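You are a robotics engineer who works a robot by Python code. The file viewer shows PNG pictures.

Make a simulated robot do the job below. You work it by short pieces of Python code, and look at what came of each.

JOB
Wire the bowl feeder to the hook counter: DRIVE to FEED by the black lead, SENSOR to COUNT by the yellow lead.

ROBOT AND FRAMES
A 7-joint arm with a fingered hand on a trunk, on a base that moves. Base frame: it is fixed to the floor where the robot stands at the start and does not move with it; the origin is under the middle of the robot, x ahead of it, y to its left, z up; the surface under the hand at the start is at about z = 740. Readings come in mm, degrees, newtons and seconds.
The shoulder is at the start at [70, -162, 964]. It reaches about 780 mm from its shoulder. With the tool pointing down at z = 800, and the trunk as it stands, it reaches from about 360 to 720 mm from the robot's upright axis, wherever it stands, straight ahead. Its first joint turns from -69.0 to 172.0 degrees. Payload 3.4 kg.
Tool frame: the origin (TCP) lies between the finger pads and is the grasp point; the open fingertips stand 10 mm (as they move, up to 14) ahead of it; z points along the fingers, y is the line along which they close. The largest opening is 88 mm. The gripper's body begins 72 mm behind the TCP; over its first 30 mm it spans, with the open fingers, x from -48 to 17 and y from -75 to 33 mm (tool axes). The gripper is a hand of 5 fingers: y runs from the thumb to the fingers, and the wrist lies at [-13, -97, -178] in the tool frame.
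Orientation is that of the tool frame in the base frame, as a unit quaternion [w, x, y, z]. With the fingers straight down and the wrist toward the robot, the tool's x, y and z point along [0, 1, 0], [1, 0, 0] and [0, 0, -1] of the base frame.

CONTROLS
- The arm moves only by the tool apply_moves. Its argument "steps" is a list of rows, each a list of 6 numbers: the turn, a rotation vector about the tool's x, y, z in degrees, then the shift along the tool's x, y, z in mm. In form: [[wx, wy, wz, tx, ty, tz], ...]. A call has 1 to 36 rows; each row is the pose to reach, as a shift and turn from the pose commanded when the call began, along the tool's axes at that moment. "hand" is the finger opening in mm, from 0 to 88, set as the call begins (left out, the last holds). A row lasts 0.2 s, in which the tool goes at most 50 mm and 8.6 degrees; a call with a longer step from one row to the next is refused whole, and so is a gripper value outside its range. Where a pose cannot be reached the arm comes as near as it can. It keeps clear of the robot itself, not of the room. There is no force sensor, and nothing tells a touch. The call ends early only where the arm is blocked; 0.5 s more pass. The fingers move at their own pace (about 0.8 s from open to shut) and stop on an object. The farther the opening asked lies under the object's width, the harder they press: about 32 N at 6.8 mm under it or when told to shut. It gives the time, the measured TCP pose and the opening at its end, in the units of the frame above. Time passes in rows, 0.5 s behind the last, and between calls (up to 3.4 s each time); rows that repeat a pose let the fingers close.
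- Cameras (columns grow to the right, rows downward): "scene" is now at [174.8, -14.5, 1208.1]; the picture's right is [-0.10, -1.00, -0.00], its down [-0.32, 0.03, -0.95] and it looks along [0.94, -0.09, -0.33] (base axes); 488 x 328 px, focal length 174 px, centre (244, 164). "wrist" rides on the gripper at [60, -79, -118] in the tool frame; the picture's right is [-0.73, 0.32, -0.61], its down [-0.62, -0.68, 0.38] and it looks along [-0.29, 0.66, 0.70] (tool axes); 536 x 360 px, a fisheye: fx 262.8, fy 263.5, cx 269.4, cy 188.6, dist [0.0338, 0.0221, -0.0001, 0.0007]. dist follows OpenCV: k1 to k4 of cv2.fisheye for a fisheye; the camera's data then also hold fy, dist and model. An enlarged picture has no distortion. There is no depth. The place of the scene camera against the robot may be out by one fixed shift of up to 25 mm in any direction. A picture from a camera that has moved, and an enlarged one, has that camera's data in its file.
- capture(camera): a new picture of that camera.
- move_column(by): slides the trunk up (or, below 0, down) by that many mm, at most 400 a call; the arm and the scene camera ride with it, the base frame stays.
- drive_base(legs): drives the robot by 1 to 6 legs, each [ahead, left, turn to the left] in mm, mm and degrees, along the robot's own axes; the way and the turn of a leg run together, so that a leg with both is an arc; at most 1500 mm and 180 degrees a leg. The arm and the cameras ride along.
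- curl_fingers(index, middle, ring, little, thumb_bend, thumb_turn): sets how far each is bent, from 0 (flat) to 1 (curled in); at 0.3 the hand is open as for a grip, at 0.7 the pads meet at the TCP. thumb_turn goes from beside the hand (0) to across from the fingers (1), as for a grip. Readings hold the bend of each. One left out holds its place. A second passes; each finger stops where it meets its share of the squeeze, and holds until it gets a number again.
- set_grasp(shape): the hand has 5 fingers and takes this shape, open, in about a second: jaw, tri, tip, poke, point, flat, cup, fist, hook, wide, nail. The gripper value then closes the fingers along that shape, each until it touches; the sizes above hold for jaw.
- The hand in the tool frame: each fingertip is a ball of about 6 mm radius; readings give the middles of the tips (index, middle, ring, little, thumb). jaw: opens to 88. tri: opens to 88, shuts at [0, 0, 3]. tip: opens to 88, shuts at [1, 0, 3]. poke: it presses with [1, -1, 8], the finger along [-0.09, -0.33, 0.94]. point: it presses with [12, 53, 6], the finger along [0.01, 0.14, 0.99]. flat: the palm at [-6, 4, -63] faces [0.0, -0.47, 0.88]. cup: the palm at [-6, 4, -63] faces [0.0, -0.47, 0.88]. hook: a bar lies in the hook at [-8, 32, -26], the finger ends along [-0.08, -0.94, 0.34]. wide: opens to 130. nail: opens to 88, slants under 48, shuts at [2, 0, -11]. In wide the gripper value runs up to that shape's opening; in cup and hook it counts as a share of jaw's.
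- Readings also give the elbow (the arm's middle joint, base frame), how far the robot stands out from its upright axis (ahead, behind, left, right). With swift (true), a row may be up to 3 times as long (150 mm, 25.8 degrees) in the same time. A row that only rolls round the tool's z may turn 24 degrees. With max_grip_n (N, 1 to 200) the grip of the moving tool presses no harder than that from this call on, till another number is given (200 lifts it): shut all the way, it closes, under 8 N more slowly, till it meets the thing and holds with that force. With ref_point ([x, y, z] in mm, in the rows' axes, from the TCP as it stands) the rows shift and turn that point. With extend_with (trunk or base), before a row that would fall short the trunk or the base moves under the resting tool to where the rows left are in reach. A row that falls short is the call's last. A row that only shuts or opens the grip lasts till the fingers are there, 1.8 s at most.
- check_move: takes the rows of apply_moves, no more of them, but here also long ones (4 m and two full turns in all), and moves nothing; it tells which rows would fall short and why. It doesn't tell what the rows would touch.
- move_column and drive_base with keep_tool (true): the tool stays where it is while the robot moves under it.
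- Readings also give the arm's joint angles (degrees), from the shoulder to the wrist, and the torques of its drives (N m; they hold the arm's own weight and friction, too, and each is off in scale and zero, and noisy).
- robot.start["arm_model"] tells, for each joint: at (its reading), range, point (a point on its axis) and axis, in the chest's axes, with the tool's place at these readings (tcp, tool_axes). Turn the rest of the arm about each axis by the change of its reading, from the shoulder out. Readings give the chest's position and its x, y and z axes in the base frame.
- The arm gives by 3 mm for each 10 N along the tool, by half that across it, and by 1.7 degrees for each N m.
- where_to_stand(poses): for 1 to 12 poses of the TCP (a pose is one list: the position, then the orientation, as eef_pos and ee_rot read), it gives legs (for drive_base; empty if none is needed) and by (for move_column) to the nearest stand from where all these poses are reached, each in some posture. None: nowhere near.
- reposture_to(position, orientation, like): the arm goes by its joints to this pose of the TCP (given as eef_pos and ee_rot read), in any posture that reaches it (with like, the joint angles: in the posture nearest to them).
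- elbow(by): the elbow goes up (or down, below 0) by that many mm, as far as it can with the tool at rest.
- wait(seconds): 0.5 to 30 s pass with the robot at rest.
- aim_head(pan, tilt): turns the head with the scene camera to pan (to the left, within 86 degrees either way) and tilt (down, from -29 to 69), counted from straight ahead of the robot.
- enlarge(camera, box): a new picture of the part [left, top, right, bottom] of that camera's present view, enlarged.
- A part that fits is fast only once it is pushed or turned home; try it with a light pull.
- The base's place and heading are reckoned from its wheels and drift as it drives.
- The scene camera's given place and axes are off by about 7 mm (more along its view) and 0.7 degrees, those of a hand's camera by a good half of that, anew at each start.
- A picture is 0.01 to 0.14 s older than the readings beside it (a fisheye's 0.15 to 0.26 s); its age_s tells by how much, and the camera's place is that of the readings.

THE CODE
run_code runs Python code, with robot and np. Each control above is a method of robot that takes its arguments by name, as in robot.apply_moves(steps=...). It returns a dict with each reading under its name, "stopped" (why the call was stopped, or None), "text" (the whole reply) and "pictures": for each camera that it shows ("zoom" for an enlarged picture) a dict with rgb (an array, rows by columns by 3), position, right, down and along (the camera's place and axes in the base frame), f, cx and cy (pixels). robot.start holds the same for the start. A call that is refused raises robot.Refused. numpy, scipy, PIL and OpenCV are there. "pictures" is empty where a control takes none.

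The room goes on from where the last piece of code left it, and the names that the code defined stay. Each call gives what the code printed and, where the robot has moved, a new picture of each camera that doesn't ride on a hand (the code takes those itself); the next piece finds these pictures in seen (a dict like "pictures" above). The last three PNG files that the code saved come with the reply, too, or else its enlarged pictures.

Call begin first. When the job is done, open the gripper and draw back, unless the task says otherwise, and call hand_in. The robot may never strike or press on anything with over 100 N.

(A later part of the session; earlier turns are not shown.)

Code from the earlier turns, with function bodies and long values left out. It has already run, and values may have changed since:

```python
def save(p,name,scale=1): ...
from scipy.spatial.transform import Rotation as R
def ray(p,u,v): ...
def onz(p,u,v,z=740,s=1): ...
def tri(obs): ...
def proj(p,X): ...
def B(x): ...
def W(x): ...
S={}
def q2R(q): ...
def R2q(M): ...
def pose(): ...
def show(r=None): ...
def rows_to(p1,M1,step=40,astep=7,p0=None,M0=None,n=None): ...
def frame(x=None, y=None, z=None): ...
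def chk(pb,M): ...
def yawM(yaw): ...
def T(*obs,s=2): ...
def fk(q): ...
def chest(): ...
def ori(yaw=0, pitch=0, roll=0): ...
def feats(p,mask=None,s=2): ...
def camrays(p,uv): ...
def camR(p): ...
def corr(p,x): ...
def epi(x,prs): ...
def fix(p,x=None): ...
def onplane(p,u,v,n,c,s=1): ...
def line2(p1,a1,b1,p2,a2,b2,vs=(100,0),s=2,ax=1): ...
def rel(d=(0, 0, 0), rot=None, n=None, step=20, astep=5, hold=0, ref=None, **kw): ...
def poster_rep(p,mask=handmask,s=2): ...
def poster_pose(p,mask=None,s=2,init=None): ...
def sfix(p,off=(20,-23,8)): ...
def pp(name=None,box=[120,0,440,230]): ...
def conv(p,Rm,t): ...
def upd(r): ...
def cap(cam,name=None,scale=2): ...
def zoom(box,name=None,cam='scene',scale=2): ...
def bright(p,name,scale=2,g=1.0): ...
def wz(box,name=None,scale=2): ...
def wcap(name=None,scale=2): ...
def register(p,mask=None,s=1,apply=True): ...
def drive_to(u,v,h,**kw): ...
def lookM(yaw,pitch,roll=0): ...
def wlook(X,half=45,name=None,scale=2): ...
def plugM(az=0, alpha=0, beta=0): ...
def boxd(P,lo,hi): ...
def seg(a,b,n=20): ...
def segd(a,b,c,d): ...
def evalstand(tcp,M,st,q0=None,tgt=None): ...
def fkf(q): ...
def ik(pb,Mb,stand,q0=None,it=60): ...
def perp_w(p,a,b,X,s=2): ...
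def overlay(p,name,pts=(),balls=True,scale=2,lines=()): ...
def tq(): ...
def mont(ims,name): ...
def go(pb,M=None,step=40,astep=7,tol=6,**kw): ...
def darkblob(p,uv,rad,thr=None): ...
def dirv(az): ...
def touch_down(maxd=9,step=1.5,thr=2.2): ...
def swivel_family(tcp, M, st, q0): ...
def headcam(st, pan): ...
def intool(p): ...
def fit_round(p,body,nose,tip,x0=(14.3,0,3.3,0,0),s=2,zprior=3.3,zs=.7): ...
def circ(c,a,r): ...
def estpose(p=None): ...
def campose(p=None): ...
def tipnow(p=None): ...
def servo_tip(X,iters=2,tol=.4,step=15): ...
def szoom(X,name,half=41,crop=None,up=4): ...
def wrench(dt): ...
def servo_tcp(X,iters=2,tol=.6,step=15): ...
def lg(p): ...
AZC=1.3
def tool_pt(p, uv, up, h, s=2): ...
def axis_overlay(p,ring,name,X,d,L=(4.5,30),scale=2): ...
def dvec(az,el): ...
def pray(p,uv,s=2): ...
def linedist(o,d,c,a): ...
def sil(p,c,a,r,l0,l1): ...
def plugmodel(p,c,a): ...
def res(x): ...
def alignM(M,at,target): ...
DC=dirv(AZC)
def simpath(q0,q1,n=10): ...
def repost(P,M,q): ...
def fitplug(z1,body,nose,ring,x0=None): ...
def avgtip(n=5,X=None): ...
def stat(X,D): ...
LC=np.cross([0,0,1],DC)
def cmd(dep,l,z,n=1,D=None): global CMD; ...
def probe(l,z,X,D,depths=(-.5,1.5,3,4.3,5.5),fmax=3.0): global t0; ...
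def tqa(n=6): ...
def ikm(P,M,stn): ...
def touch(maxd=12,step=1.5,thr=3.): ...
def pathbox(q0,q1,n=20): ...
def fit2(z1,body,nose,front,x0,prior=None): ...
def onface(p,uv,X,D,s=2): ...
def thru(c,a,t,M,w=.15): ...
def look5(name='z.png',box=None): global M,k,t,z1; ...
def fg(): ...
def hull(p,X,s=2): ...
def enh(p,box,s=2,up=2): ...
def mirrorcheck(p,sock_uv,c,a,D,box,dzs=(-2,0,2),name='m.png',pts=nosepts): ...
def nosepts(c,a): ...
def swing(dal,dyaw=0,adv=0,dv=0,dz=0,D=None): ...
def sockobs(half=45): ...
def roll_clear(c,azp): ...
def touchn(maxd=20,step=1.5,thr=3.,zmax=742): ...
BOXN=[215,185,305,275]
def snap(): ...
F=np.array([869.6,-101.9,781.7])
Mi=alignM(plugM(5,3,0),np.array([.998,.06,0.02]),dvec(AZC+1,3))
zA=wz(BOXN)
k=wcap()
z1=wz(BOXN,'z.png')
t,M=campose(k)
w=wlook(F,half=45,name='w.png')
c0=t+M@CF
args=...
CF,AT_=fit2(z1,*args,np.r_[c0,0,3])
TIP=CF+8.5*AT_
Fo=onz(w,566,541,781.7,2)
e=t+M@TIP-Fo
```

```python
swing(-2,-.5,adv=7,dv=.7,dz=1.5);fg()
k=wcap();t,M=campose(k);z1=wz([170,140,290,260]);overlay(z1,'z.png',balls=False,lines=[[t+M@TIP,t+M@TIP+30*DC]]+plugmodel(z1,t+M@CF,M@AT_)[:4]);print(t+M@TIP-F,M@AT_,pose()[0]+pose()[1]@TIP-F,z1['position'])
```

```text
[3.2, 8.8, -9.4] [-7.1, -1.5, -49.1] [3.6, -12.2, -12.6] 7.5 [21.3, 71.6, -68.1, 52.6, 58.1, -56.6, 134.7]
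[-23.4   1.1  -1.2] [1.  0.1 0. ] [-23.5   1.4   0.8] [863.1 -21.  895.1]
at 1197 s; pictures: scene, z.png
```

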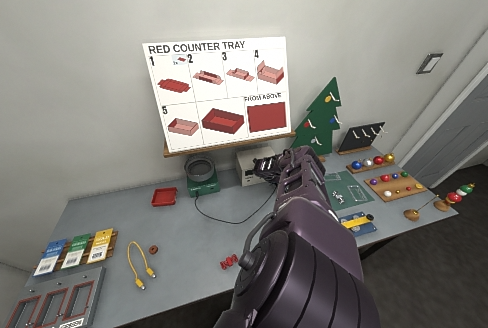

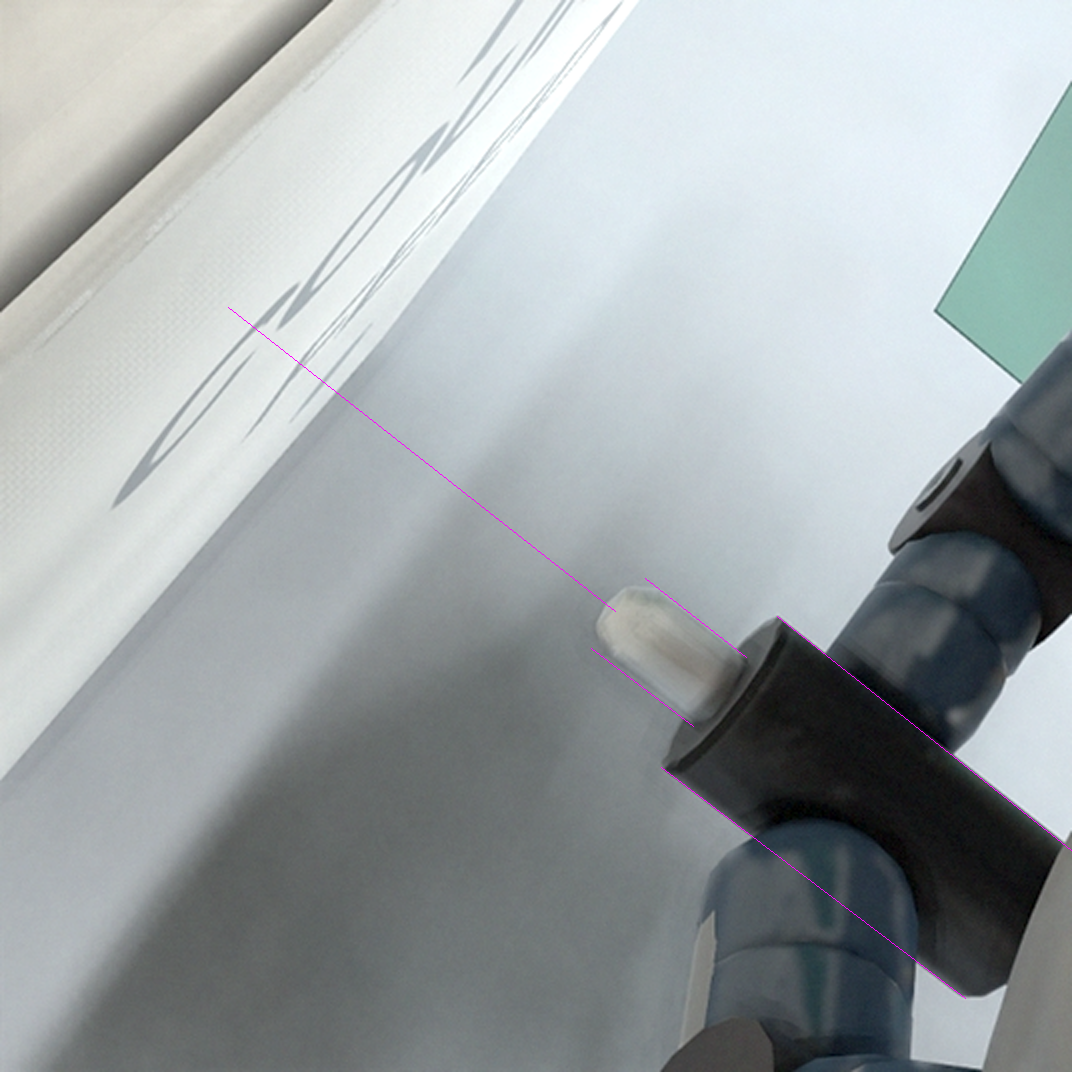

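```python
CMD=np.array([-22.7,0,0]);F=t+M@TIP+22.7*DC+np.array([0,-.5,.36])
cmd(-6,-.5,.36,n=3);cmd(-3,-.5,.36);t0=tq();stat(F,DC)
for dp in (-1,.7,2.2,3.7,5.2,6.5):
    cmd(dp,-.5,.36);dep,Fw=stat(F,DC)
    if Fw@DC<-4.5 or dep>5: break
k=wcap('k1.png')
```

```text
cam [-2.6 -0.8  1. ] tcp [-2.2 -1.   0.7] F [0. 0. 0.] [2.9, 8.1, -10.1] [-7.1, -1.5, -49.1] [3.6, -12.2, -12.6]
cam [-0.   0.4  0.7] tcp [-1.6  0.9  1. ] F [-0.6  0.5  2.1] [2.9, 8.7, -11.0] [-7.1, -1.5, -49.1] [2.4, -12.4, -10.5]
cam [ 1.7 -0.8  1.2] tcp [-0.4 -0.7  1.3] F [-0.8  0.   0.9] [2.9, 8.7, -11.0] [-7.1, -1.5, -49.1] [2.4, -12.4, -10.5]
cam [ 2.2 -0.3  0.9] tcp [ 1.1 -0.8  0.5] F [-1.6 -0.4  0.8] [2.9, 8.7, -11.0] [-7.1, -1.5, -49.1] [2.4, -12.4, -10.5]
cam [ 2.3 -1.3  1. ] tcp [1.3 0.2 1.6] F [-3.2  0.   1.1] [2.9, 8.7, -11.0] [-7.1, -1.5, -49.1] [2.4, -12.4, -10.5]
cam [ 4.5 -1.2  1.9] tcp [ 4.1 -0.2  0.9] F [-3.1 -0.9 -0.4] [2.9, 8.7, -11.0] [-7.1, -1.5, -49.1] [0.4, -11.4, -11.4]
cam [ 5.8 -0.9  1.1] tcp [ 4.8 -1.   1.8] F [-4.8 -0.6  0.4] [2.9, 8.7, -11.0] [-7.1, -1.5, -49.1] [0.4, -11.4, -11.4]
at 1204 s; pictures: scene, k1.png
```

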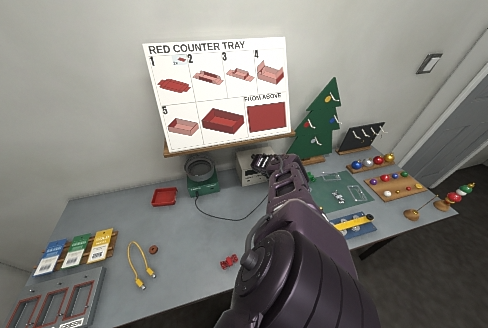

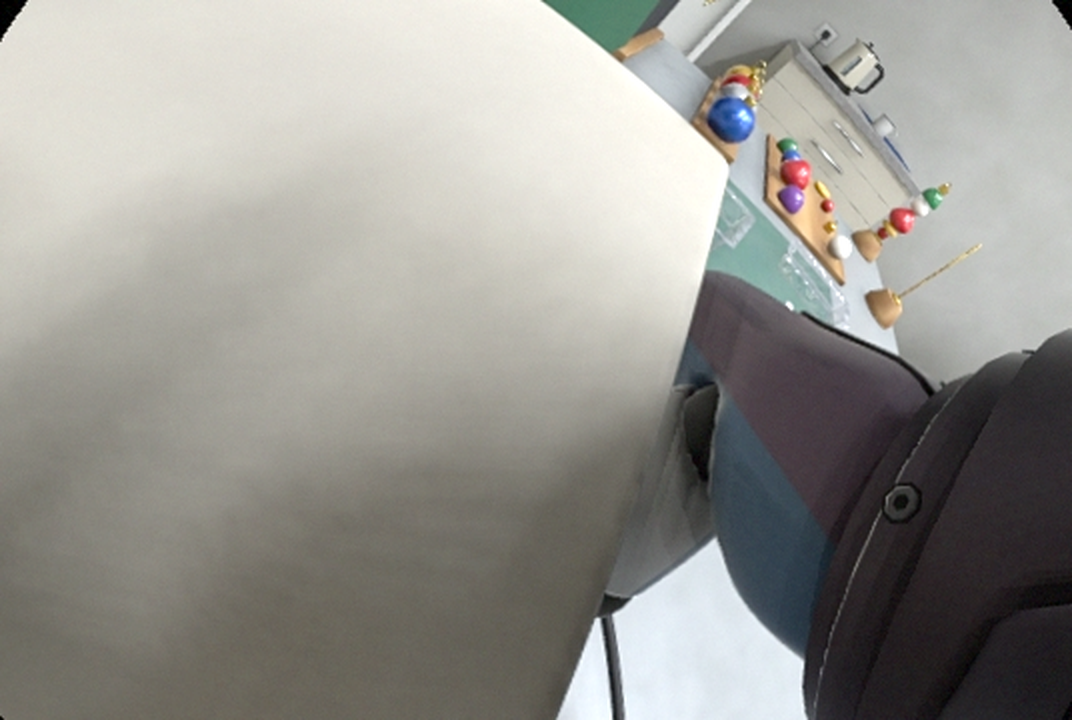

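```python
s1=szoom(F-15*DC,'s.png',half=20,up=2);fg();print(wrench(tq()-t0))
```

```text
[2.9, 8.7, -11.0] [-7.1, -1.5, -49.1] [2.3, -12.4, -11.8] 8.0 [26.9, 64.6, -66.3, 36.3, 59.2, -55.6, 122.8]
[-4.9 -0.   1. ]
at 1204 s; pictures: s.png
```

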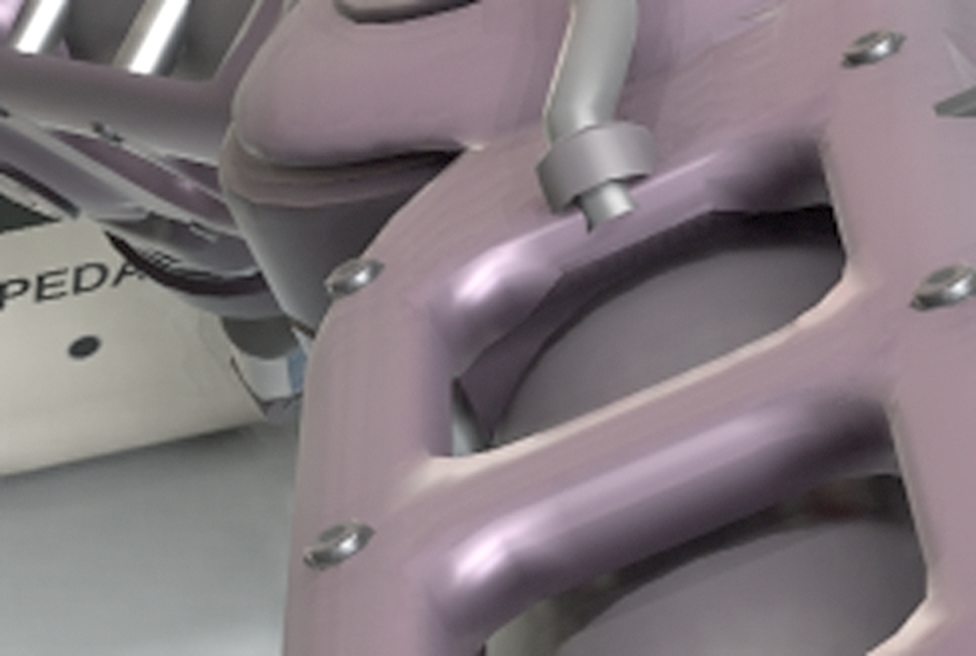

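```python
PIN=np.array([2.5,-1.5,-12.])
def lean(dal,dbe=0,dyaw=0,d=(0,0,0),D=None):
    D=DC if D is None else D;L=np.cross([0,0,1],D);p,M_=pose()
    Rr=R.from_euler('z',dyaw,degrees=True).as_matrix()@R.from_rotvec(D*np.radians(dbe)).as_matrix()@R.from_rotvec(-L*np.radians(dal)).as_matrix()
    rel(d,rot=R.from_matrix(Rr).as_rotvec(degrees=True),ref=p+M_@PIN,astep=2)
lean(8,2,0,d=-1.0*DC+[0,.4,-.5]);fg();print(pose()[0]+pose()[1]@PIN-F)
lean(8,2);fg();print(pose()[0]+pose()[1]@PIN-F)
lean(5,2);fg();print(pose()[0]+pose()[1]@PIN-F)
k=wcap();t,M=campose(k);z1=wz(BOXN,'z.png');print(z1['position'])
```

```text
[2.9, 8.7, -11.0] [-7.1, -1.5, -49.1] [2.3, -12.4, -11.8] 8.1 [21.4, 69.5, -66.7, 47.6, 54.2, -50.3, 138.7]
[-17.   -0.8  -1. ]
[2.9, 8.7, -11.0] [-7.1, -1.5, -49.1] [2.3, -12.4, -11.8] 8.0 [16.5, 72.1, -66.9, 54.5, 45.5, -44.8, 155.7]
[-17.2  -1.9  -0.9]
[2.9, 8.7, -11.0] [-7.1, -1.5, -49.1] [3.5, -11.5, -12.4] 8.0 [13.6, 73.0, -66.5, 57.1, 39.5, -41.7, 165.8]
[-16.5  -1.4  -2.4]
[847.1 -34.6 910.2]
at 1208 s; pictures: scene, z.png
```

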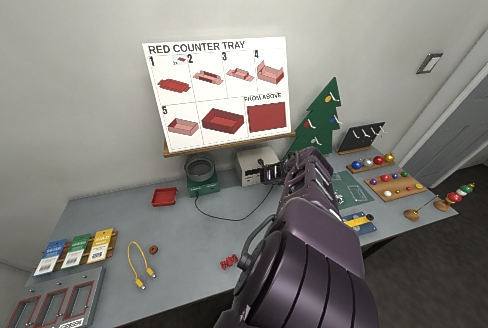

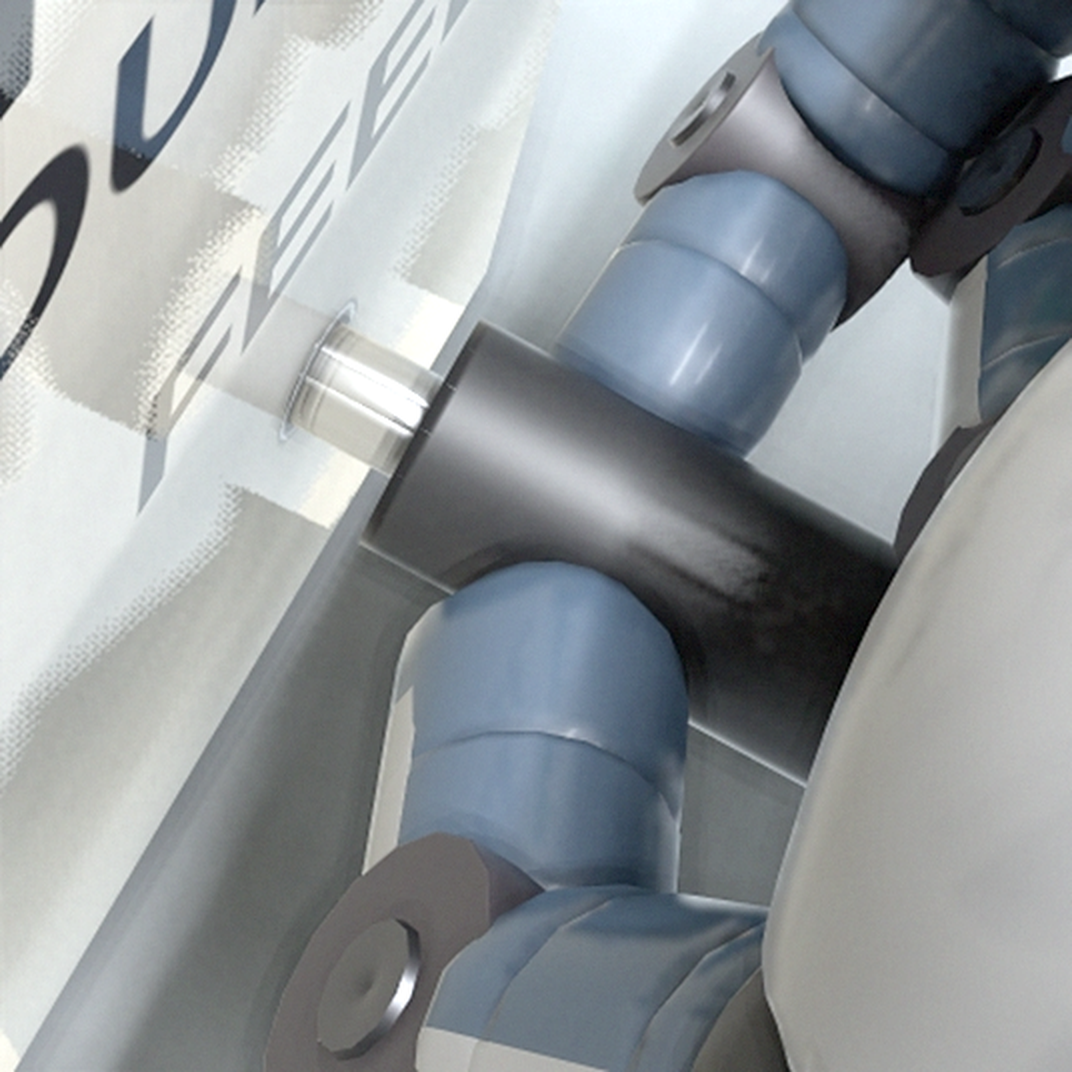

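```python
c0=onz(z1,421,432,781,2)
args=([(361,543),(453,592),(690,722),(806,785),(481,321),(556,360),(745,459),(893,543)],[(293,425),(388,476),(340,326),(445,378)],[(362,538),(392,477),(418,428),(446,380),(478,323)])
CF,AT_=fit2(z1,*args,np.r_[c0,2,3]);TIP=CF+8.5*AT_
c=t+M@CF;Fo=onz(z1,318,371,(c+5.3*(M@AT_))[2],2);print(Fo,(Fo-c)@DC)
overlay(z1,'z.png',balls=False,lines=sil(z1,Fo,DC,6,-5,-31)+sil(z1,Fo,DC,2.7,6,-5)+[circ(Fo-5.3*DC,DC,6)]);print(wrench(tq()-t0))
```

```text
fit [864.2, -101.8, 782.5, 2.1, 4.6] res 0.14 tool [13.7, -0.7, -9.5] [0.922, 0.051, 0.383]
[ 869.6 -101.8  782.9] 5.371038887797719
[ 0.6 -0.3 -3. ]
at 1208 s; pictures: z.png
```

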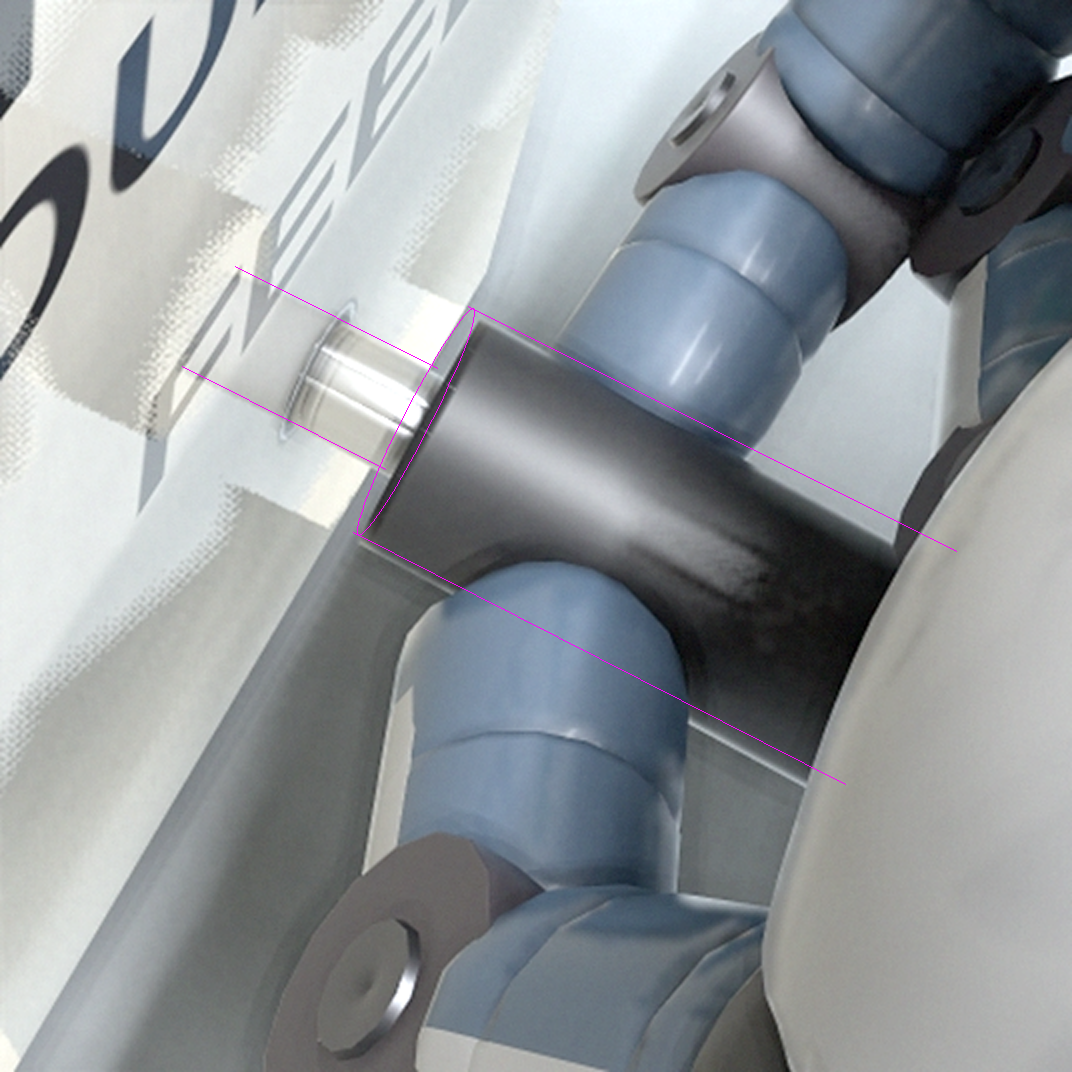

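```python
def lookp(name='z.png',D=None,box=None):
    global k,z1,t,M
    D=DC if D is None else D
    k=wcap();z1=wz(box or BOXN);t,M=campose(k);bright(z1,name);print('pin',(t+M@PIN-Fo).round(1),'F',wrench(tq()-t0).round(1),S['fingertips'][0],S['fingertips'][4],S['gripper_width'])
t0=tq()
rel(1.2*DC+[0,.2,1.7],n=1,hold=1,hand=0,max_grip_n=9);print(wrench(tq()-t0).round(1))
rel(1.5*DC,n=1);print(wrench(tq()-t0).round(1))
rel(1.5*DC,n=1);lookp()
```

```text
[-3.7  0.9  1.5]
[-6.1  1.3  1.5]
pin [-14.3  -1.8  -2.1] F [-4.8 -1.4 -3. ] [3.8, 8.6, -10.2] [1.8, -10.9, -11.8] 6.4
at 1211 s; pictures: scene, z.png
```

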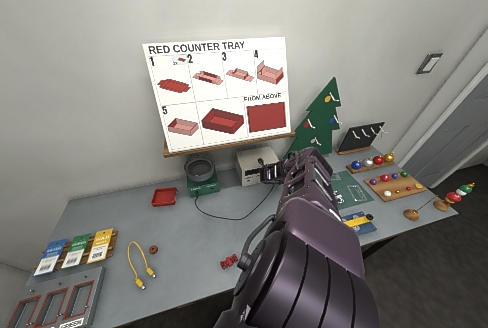

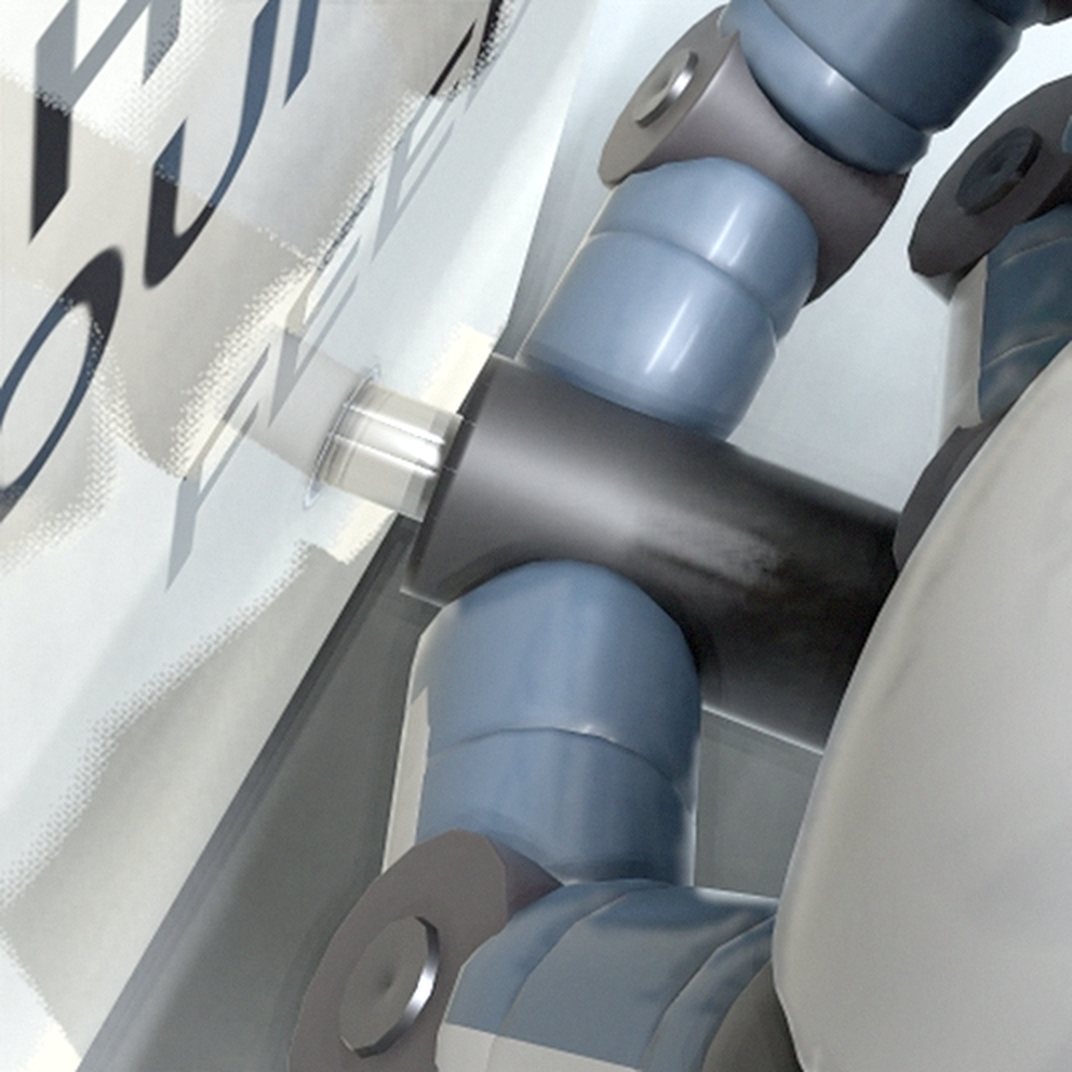

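```python
c0=onz(z1,448,472,782,2)
args=([(402,590),(441,605),(702,707),(824,750),(495,352),(728,441),(896,511)],[(320,485),(421,521),(363,384),(463,417)],[(403,586),(422,522),(442,468),(464,418),(493,355)])
CF,AT_=fit2(z1,*args,np.r_[c0,6,0]);TIP=CF+8.5*AT_
c=t+M@CF;Fo=onz(z1,343,437,(c+4.9*(M@AT_))[2],2);print(Fo,(Fo-c)@DC)
overlay(z1,'z.png',balls=False,lines=sil(z1,Fo,DC,6,-5,-31)+sil(z1,Fo,DC,2.7,6,-5)+[circ(Fo-5*DC,DC,6)])
```

```text
fit [864.4, -102.8, 782.7, 7.8, -0.2] res 0.22 tool [11.5, -1.5, -9.3] [0.881, -0.041, 0.471]
[ 869.3 -101.8  782.7] 4.909678263198544
at 1211 s; pictures: z.png
```

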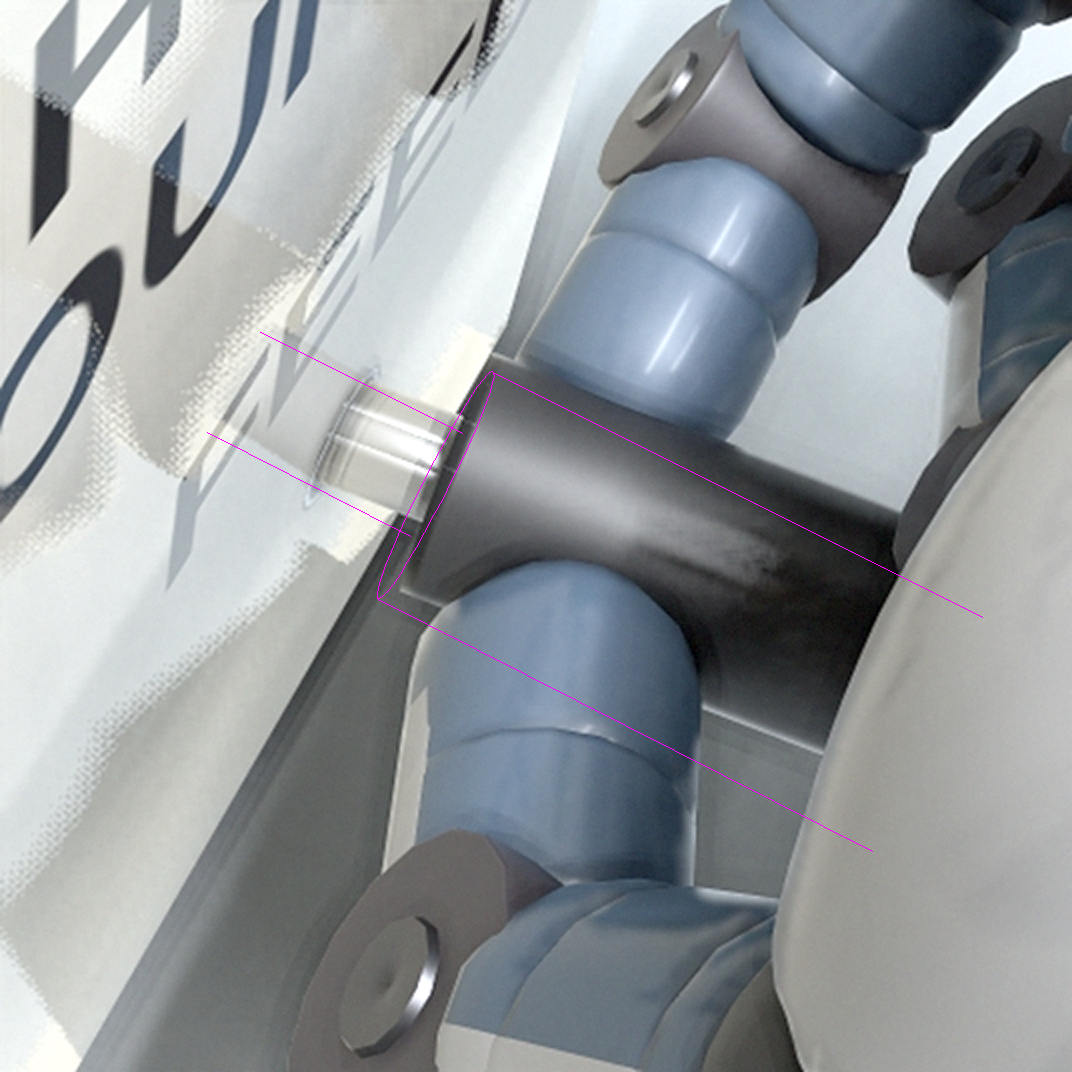

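```python
rel(-.5*DC+[0,2.0,0],n=1);print(wrench(tq()-t0).round(1))
rel(1.5*DC+[0,.4,0],n=1,hold=1,hand=0,max_grip_n=14);print(wrench(tq()-t0).round(1))
def lookq(uv,name='z.png'):
    lookp(name);Fq=onz(z1,*uv,Fo[2],2) if uv else Fo
    overlay(z1,name,balls=False,lines=sil(z1,Fq,DC,6,-5,-31))
lookq(None)
```

```text
[-6.4 -2.8 -2.6]
[-4.5 -2.8 -2.4]
pin [-14.8   0.    1.2] F [-5.8 -2.8 -1.8] [2.7, 8.1, -10.1] [1.8, -10.9, -11.8] 7.0
at 1212 s; pictures: scene, z.png
```

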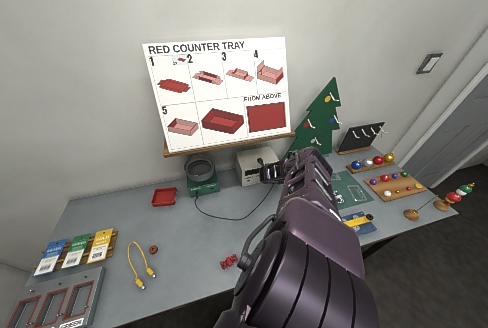

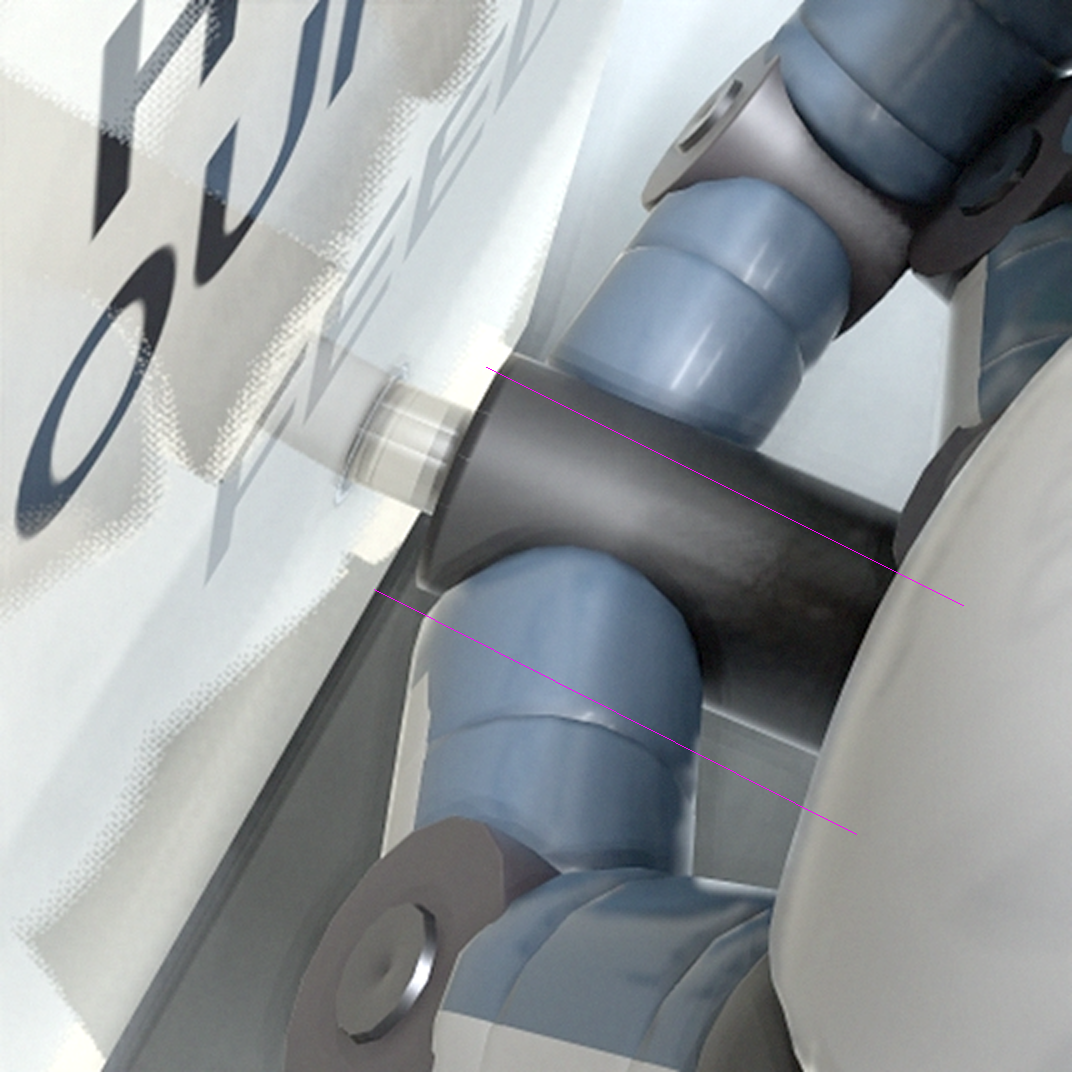

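```python
rel(-1.5*DC+[0,1.5,0],n=1);print(wrench(tq()-t0).round(1));lookp()
print(np.degrees(np.arctan2(*(np.diff([proj(z1,X) for X in sil(z1,Fo,DC,6,-5,-31)[0]],axis=0)[0][::-1]))))
```

```text
[-2.8 -3.5 -2.1]
pin [-13.5   1.7  -0.8] F [-2.8 -4.  -1.8] [3.5, 9.7, -9.5] [3.1, -10.0, -11.9] 7.1
26.333515463584458
at 1214 s; pictures: scene, z.png
```

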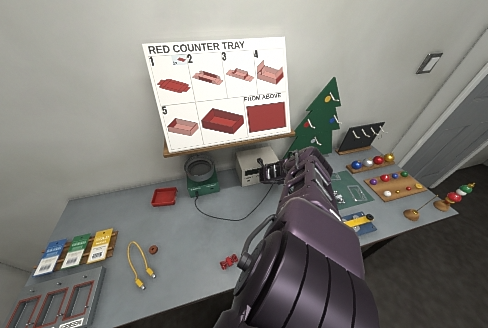

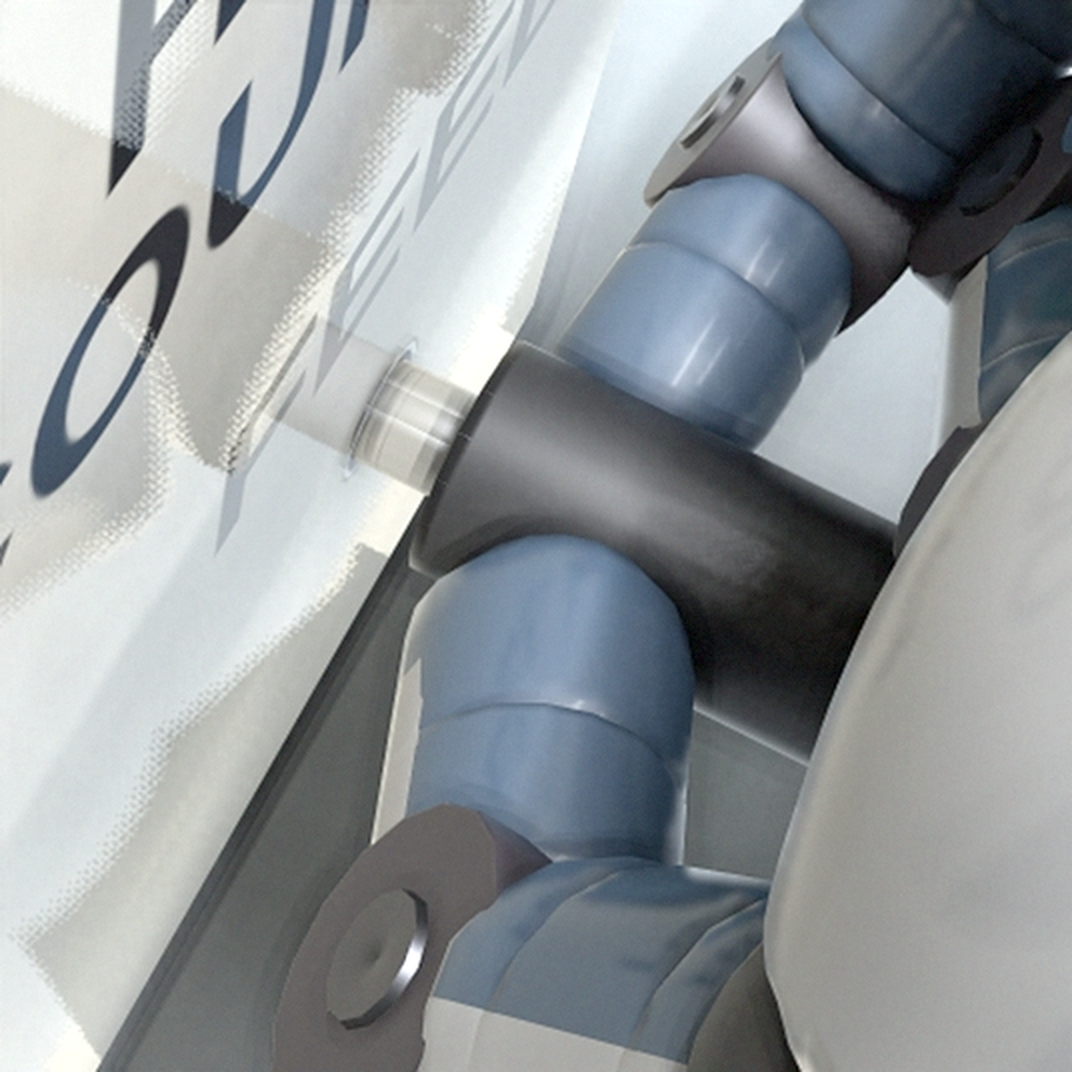

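```python
rel(1.5*DC+[0,.1,0],n=1,hold=1,hand=0,max_grip_n=18);print(wrench(tq()-t0).round(1))
rel(1.5*DC+[0,.3,0],n=1);print(wrench(tq()-t0).round(1))
rel(1.5*DC+[0,.3,0],n=1);lookp()
```

```text
[-6.6 -3.2 -0.1]
[-8.5 -3.9 -1.9]
pin [-9.9  1.6 -1.8] F [-9.8 -4.  -2.2] [3.5, 9.7, -9.5] [2.3, -9.6, -12.3] 6.6
at 1216 s; pictures: scene, z.png
```

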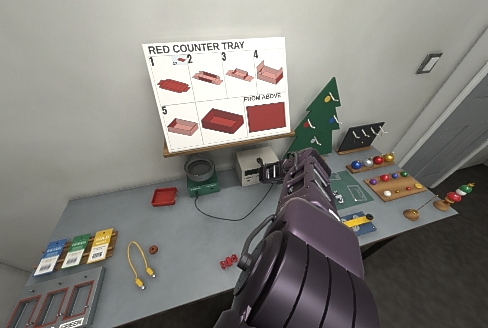

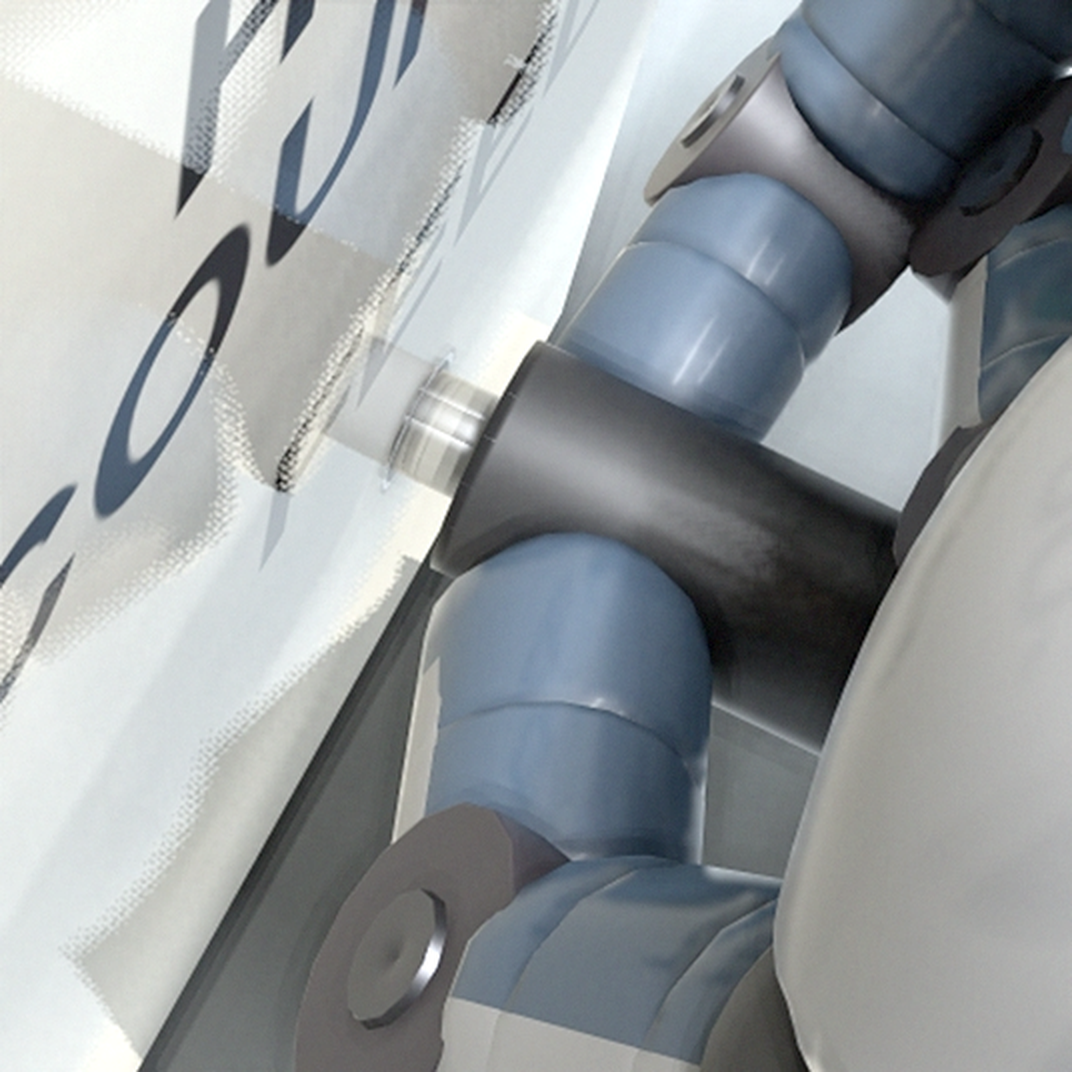

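```python
rel(1.5*DC+[0,.4,0],n=1,hold=1,hand=0,max_grip_n=22);print(wrench(tq()-t0).round(1))
rel(1.5*DC+[0,.3,0],n=1);print(wrench(tq()-t0).round(1))
rel(1.5*DC+[0,.3,0],n=1);lookp()
```

```text
[-4.8 -6.7 -6.5]
[-8.1 -4.9 -1.8]
pin [-7.4  1.2 -2. ] F [-8.1 -5.  -1.8] [3.5, 9.7, -9.5] [1.9, -8.3, -11.7] 6.6
at 1218 s; pictures: scene, z.png
```

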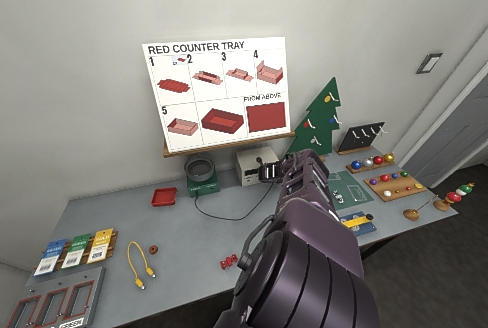

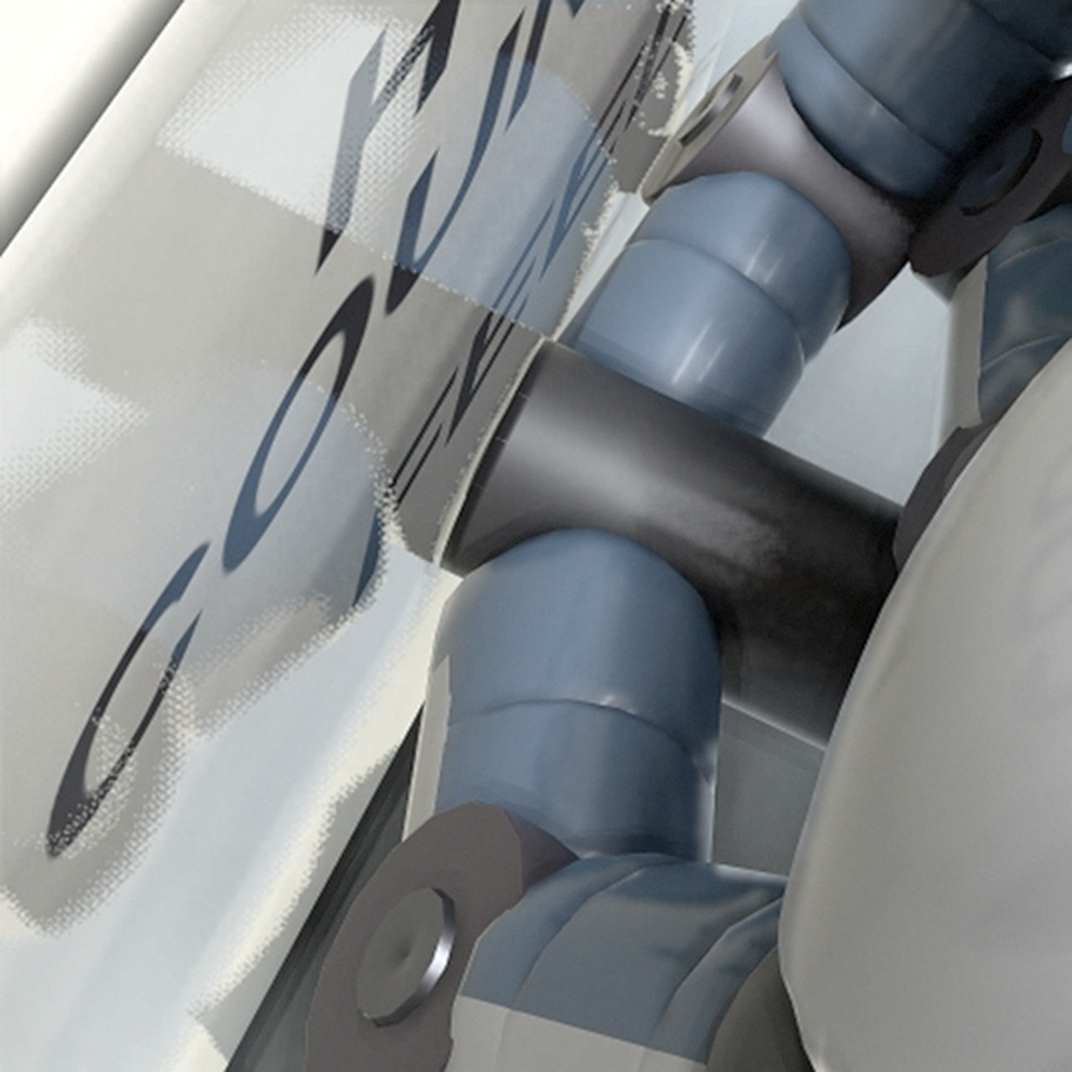

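```python
rel(1.5*DC+[0,-.8,0],n=1);print(wrench(tq()-t0).round(1))
for i in range(8):
    rel(-1.5*DC+[0,-.35,0],n=1);Fw=wrench(tq()-t0);print(Fw.round(1))
    if Fw[0]>5.5: break
lookp()
```

```text
[-9.5 -6.4 -4.9]
[-6.8 -5.8 -7.2]
[-4.9 -3.5 -4.1]
[-2.8 -3.3 -2.1]
[ 1.8 -5.2 -4.4]
[-0.8 -2.9 -0.3]
[ 2.9 -3.5 -1.4]
[ 6.6 -1.8 -1.8]
pin [-9.8  1.4 -1.8] F [ 6.7 -1.7 -1.3] [3.2, 8.5, -11.1] [3.7, -10.1, -10.7] 6.2
at 1222 s; pictures: scene, z.png
```

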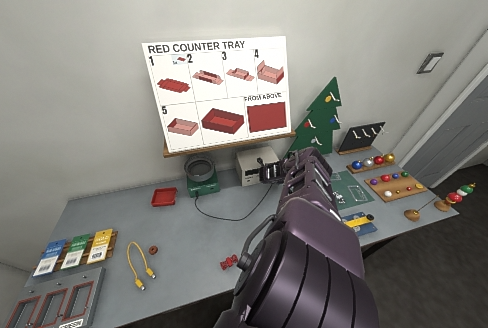

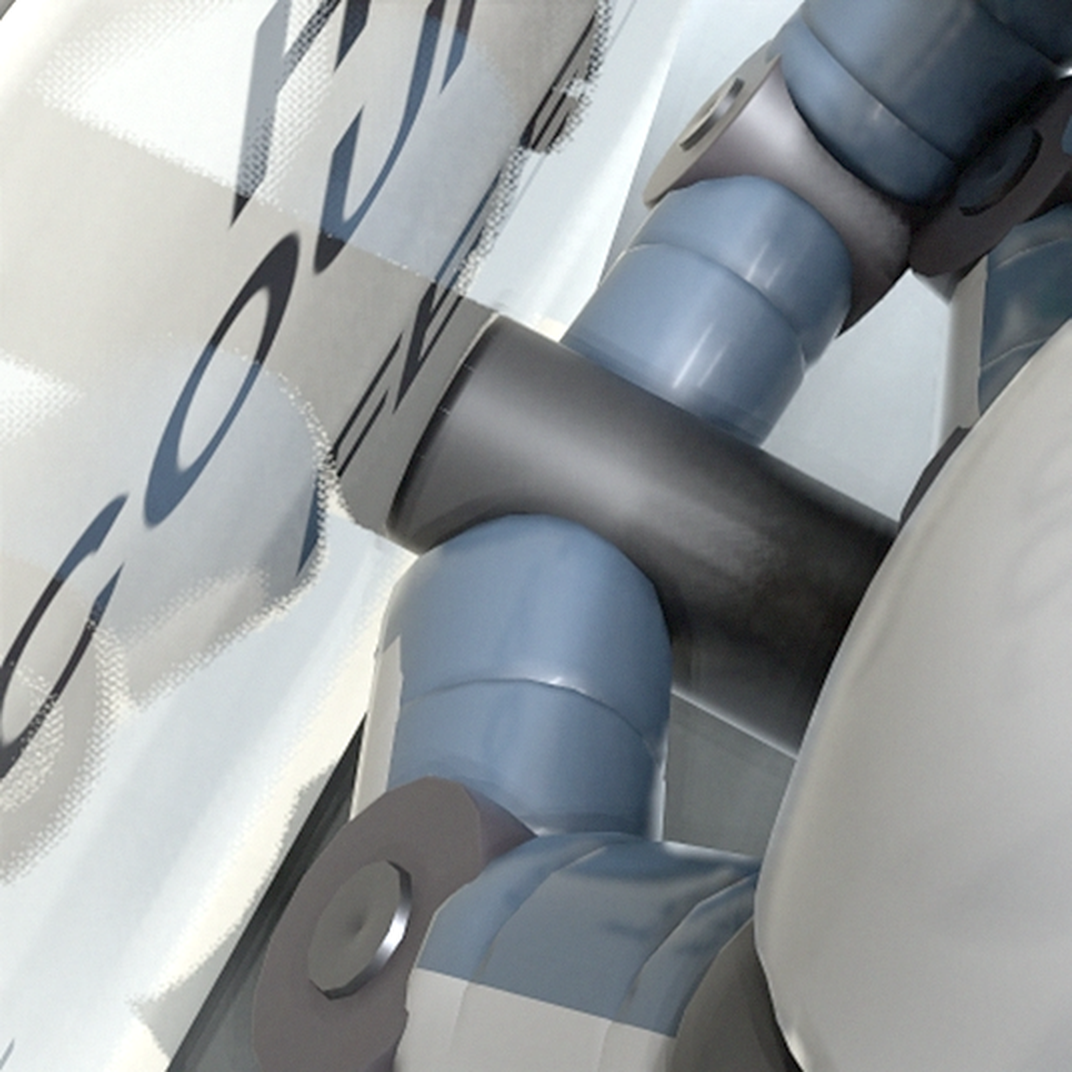

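```python
rel(3*DC,n=1);rel((0,0,0),n=1,hold=4,hand=30)
rel((-8,0,25),step=6);rel((-25,0,25),step=12)
go((770,-70,835),plugM(25,15,8))
k=wcap('k1.png');w=wlook(Fo-8*DC,half=40,name='w.png');show()
sc=sfix(zoom([60,150,290,305],'z.png'))
```

```text
t 1229.1 tcp(bench) [769.9 -70.  835.3] x [0.89 0.37 0.26] y [ 0.42 -0.9  -0.14] z [ 0.18  0.23 -0.96] w 29.6 stopped None
  joints [-22.7, 94.6, -44.8, 91.8, 34.2, -36.9, 169.3] elbow [ 586.1  -75.3 1260.7] robot [190.3 188.6] 45.79 chest z 1261.1999999999998
at 1229 s; pictures: scene, k1.png, w.png, z.png
```

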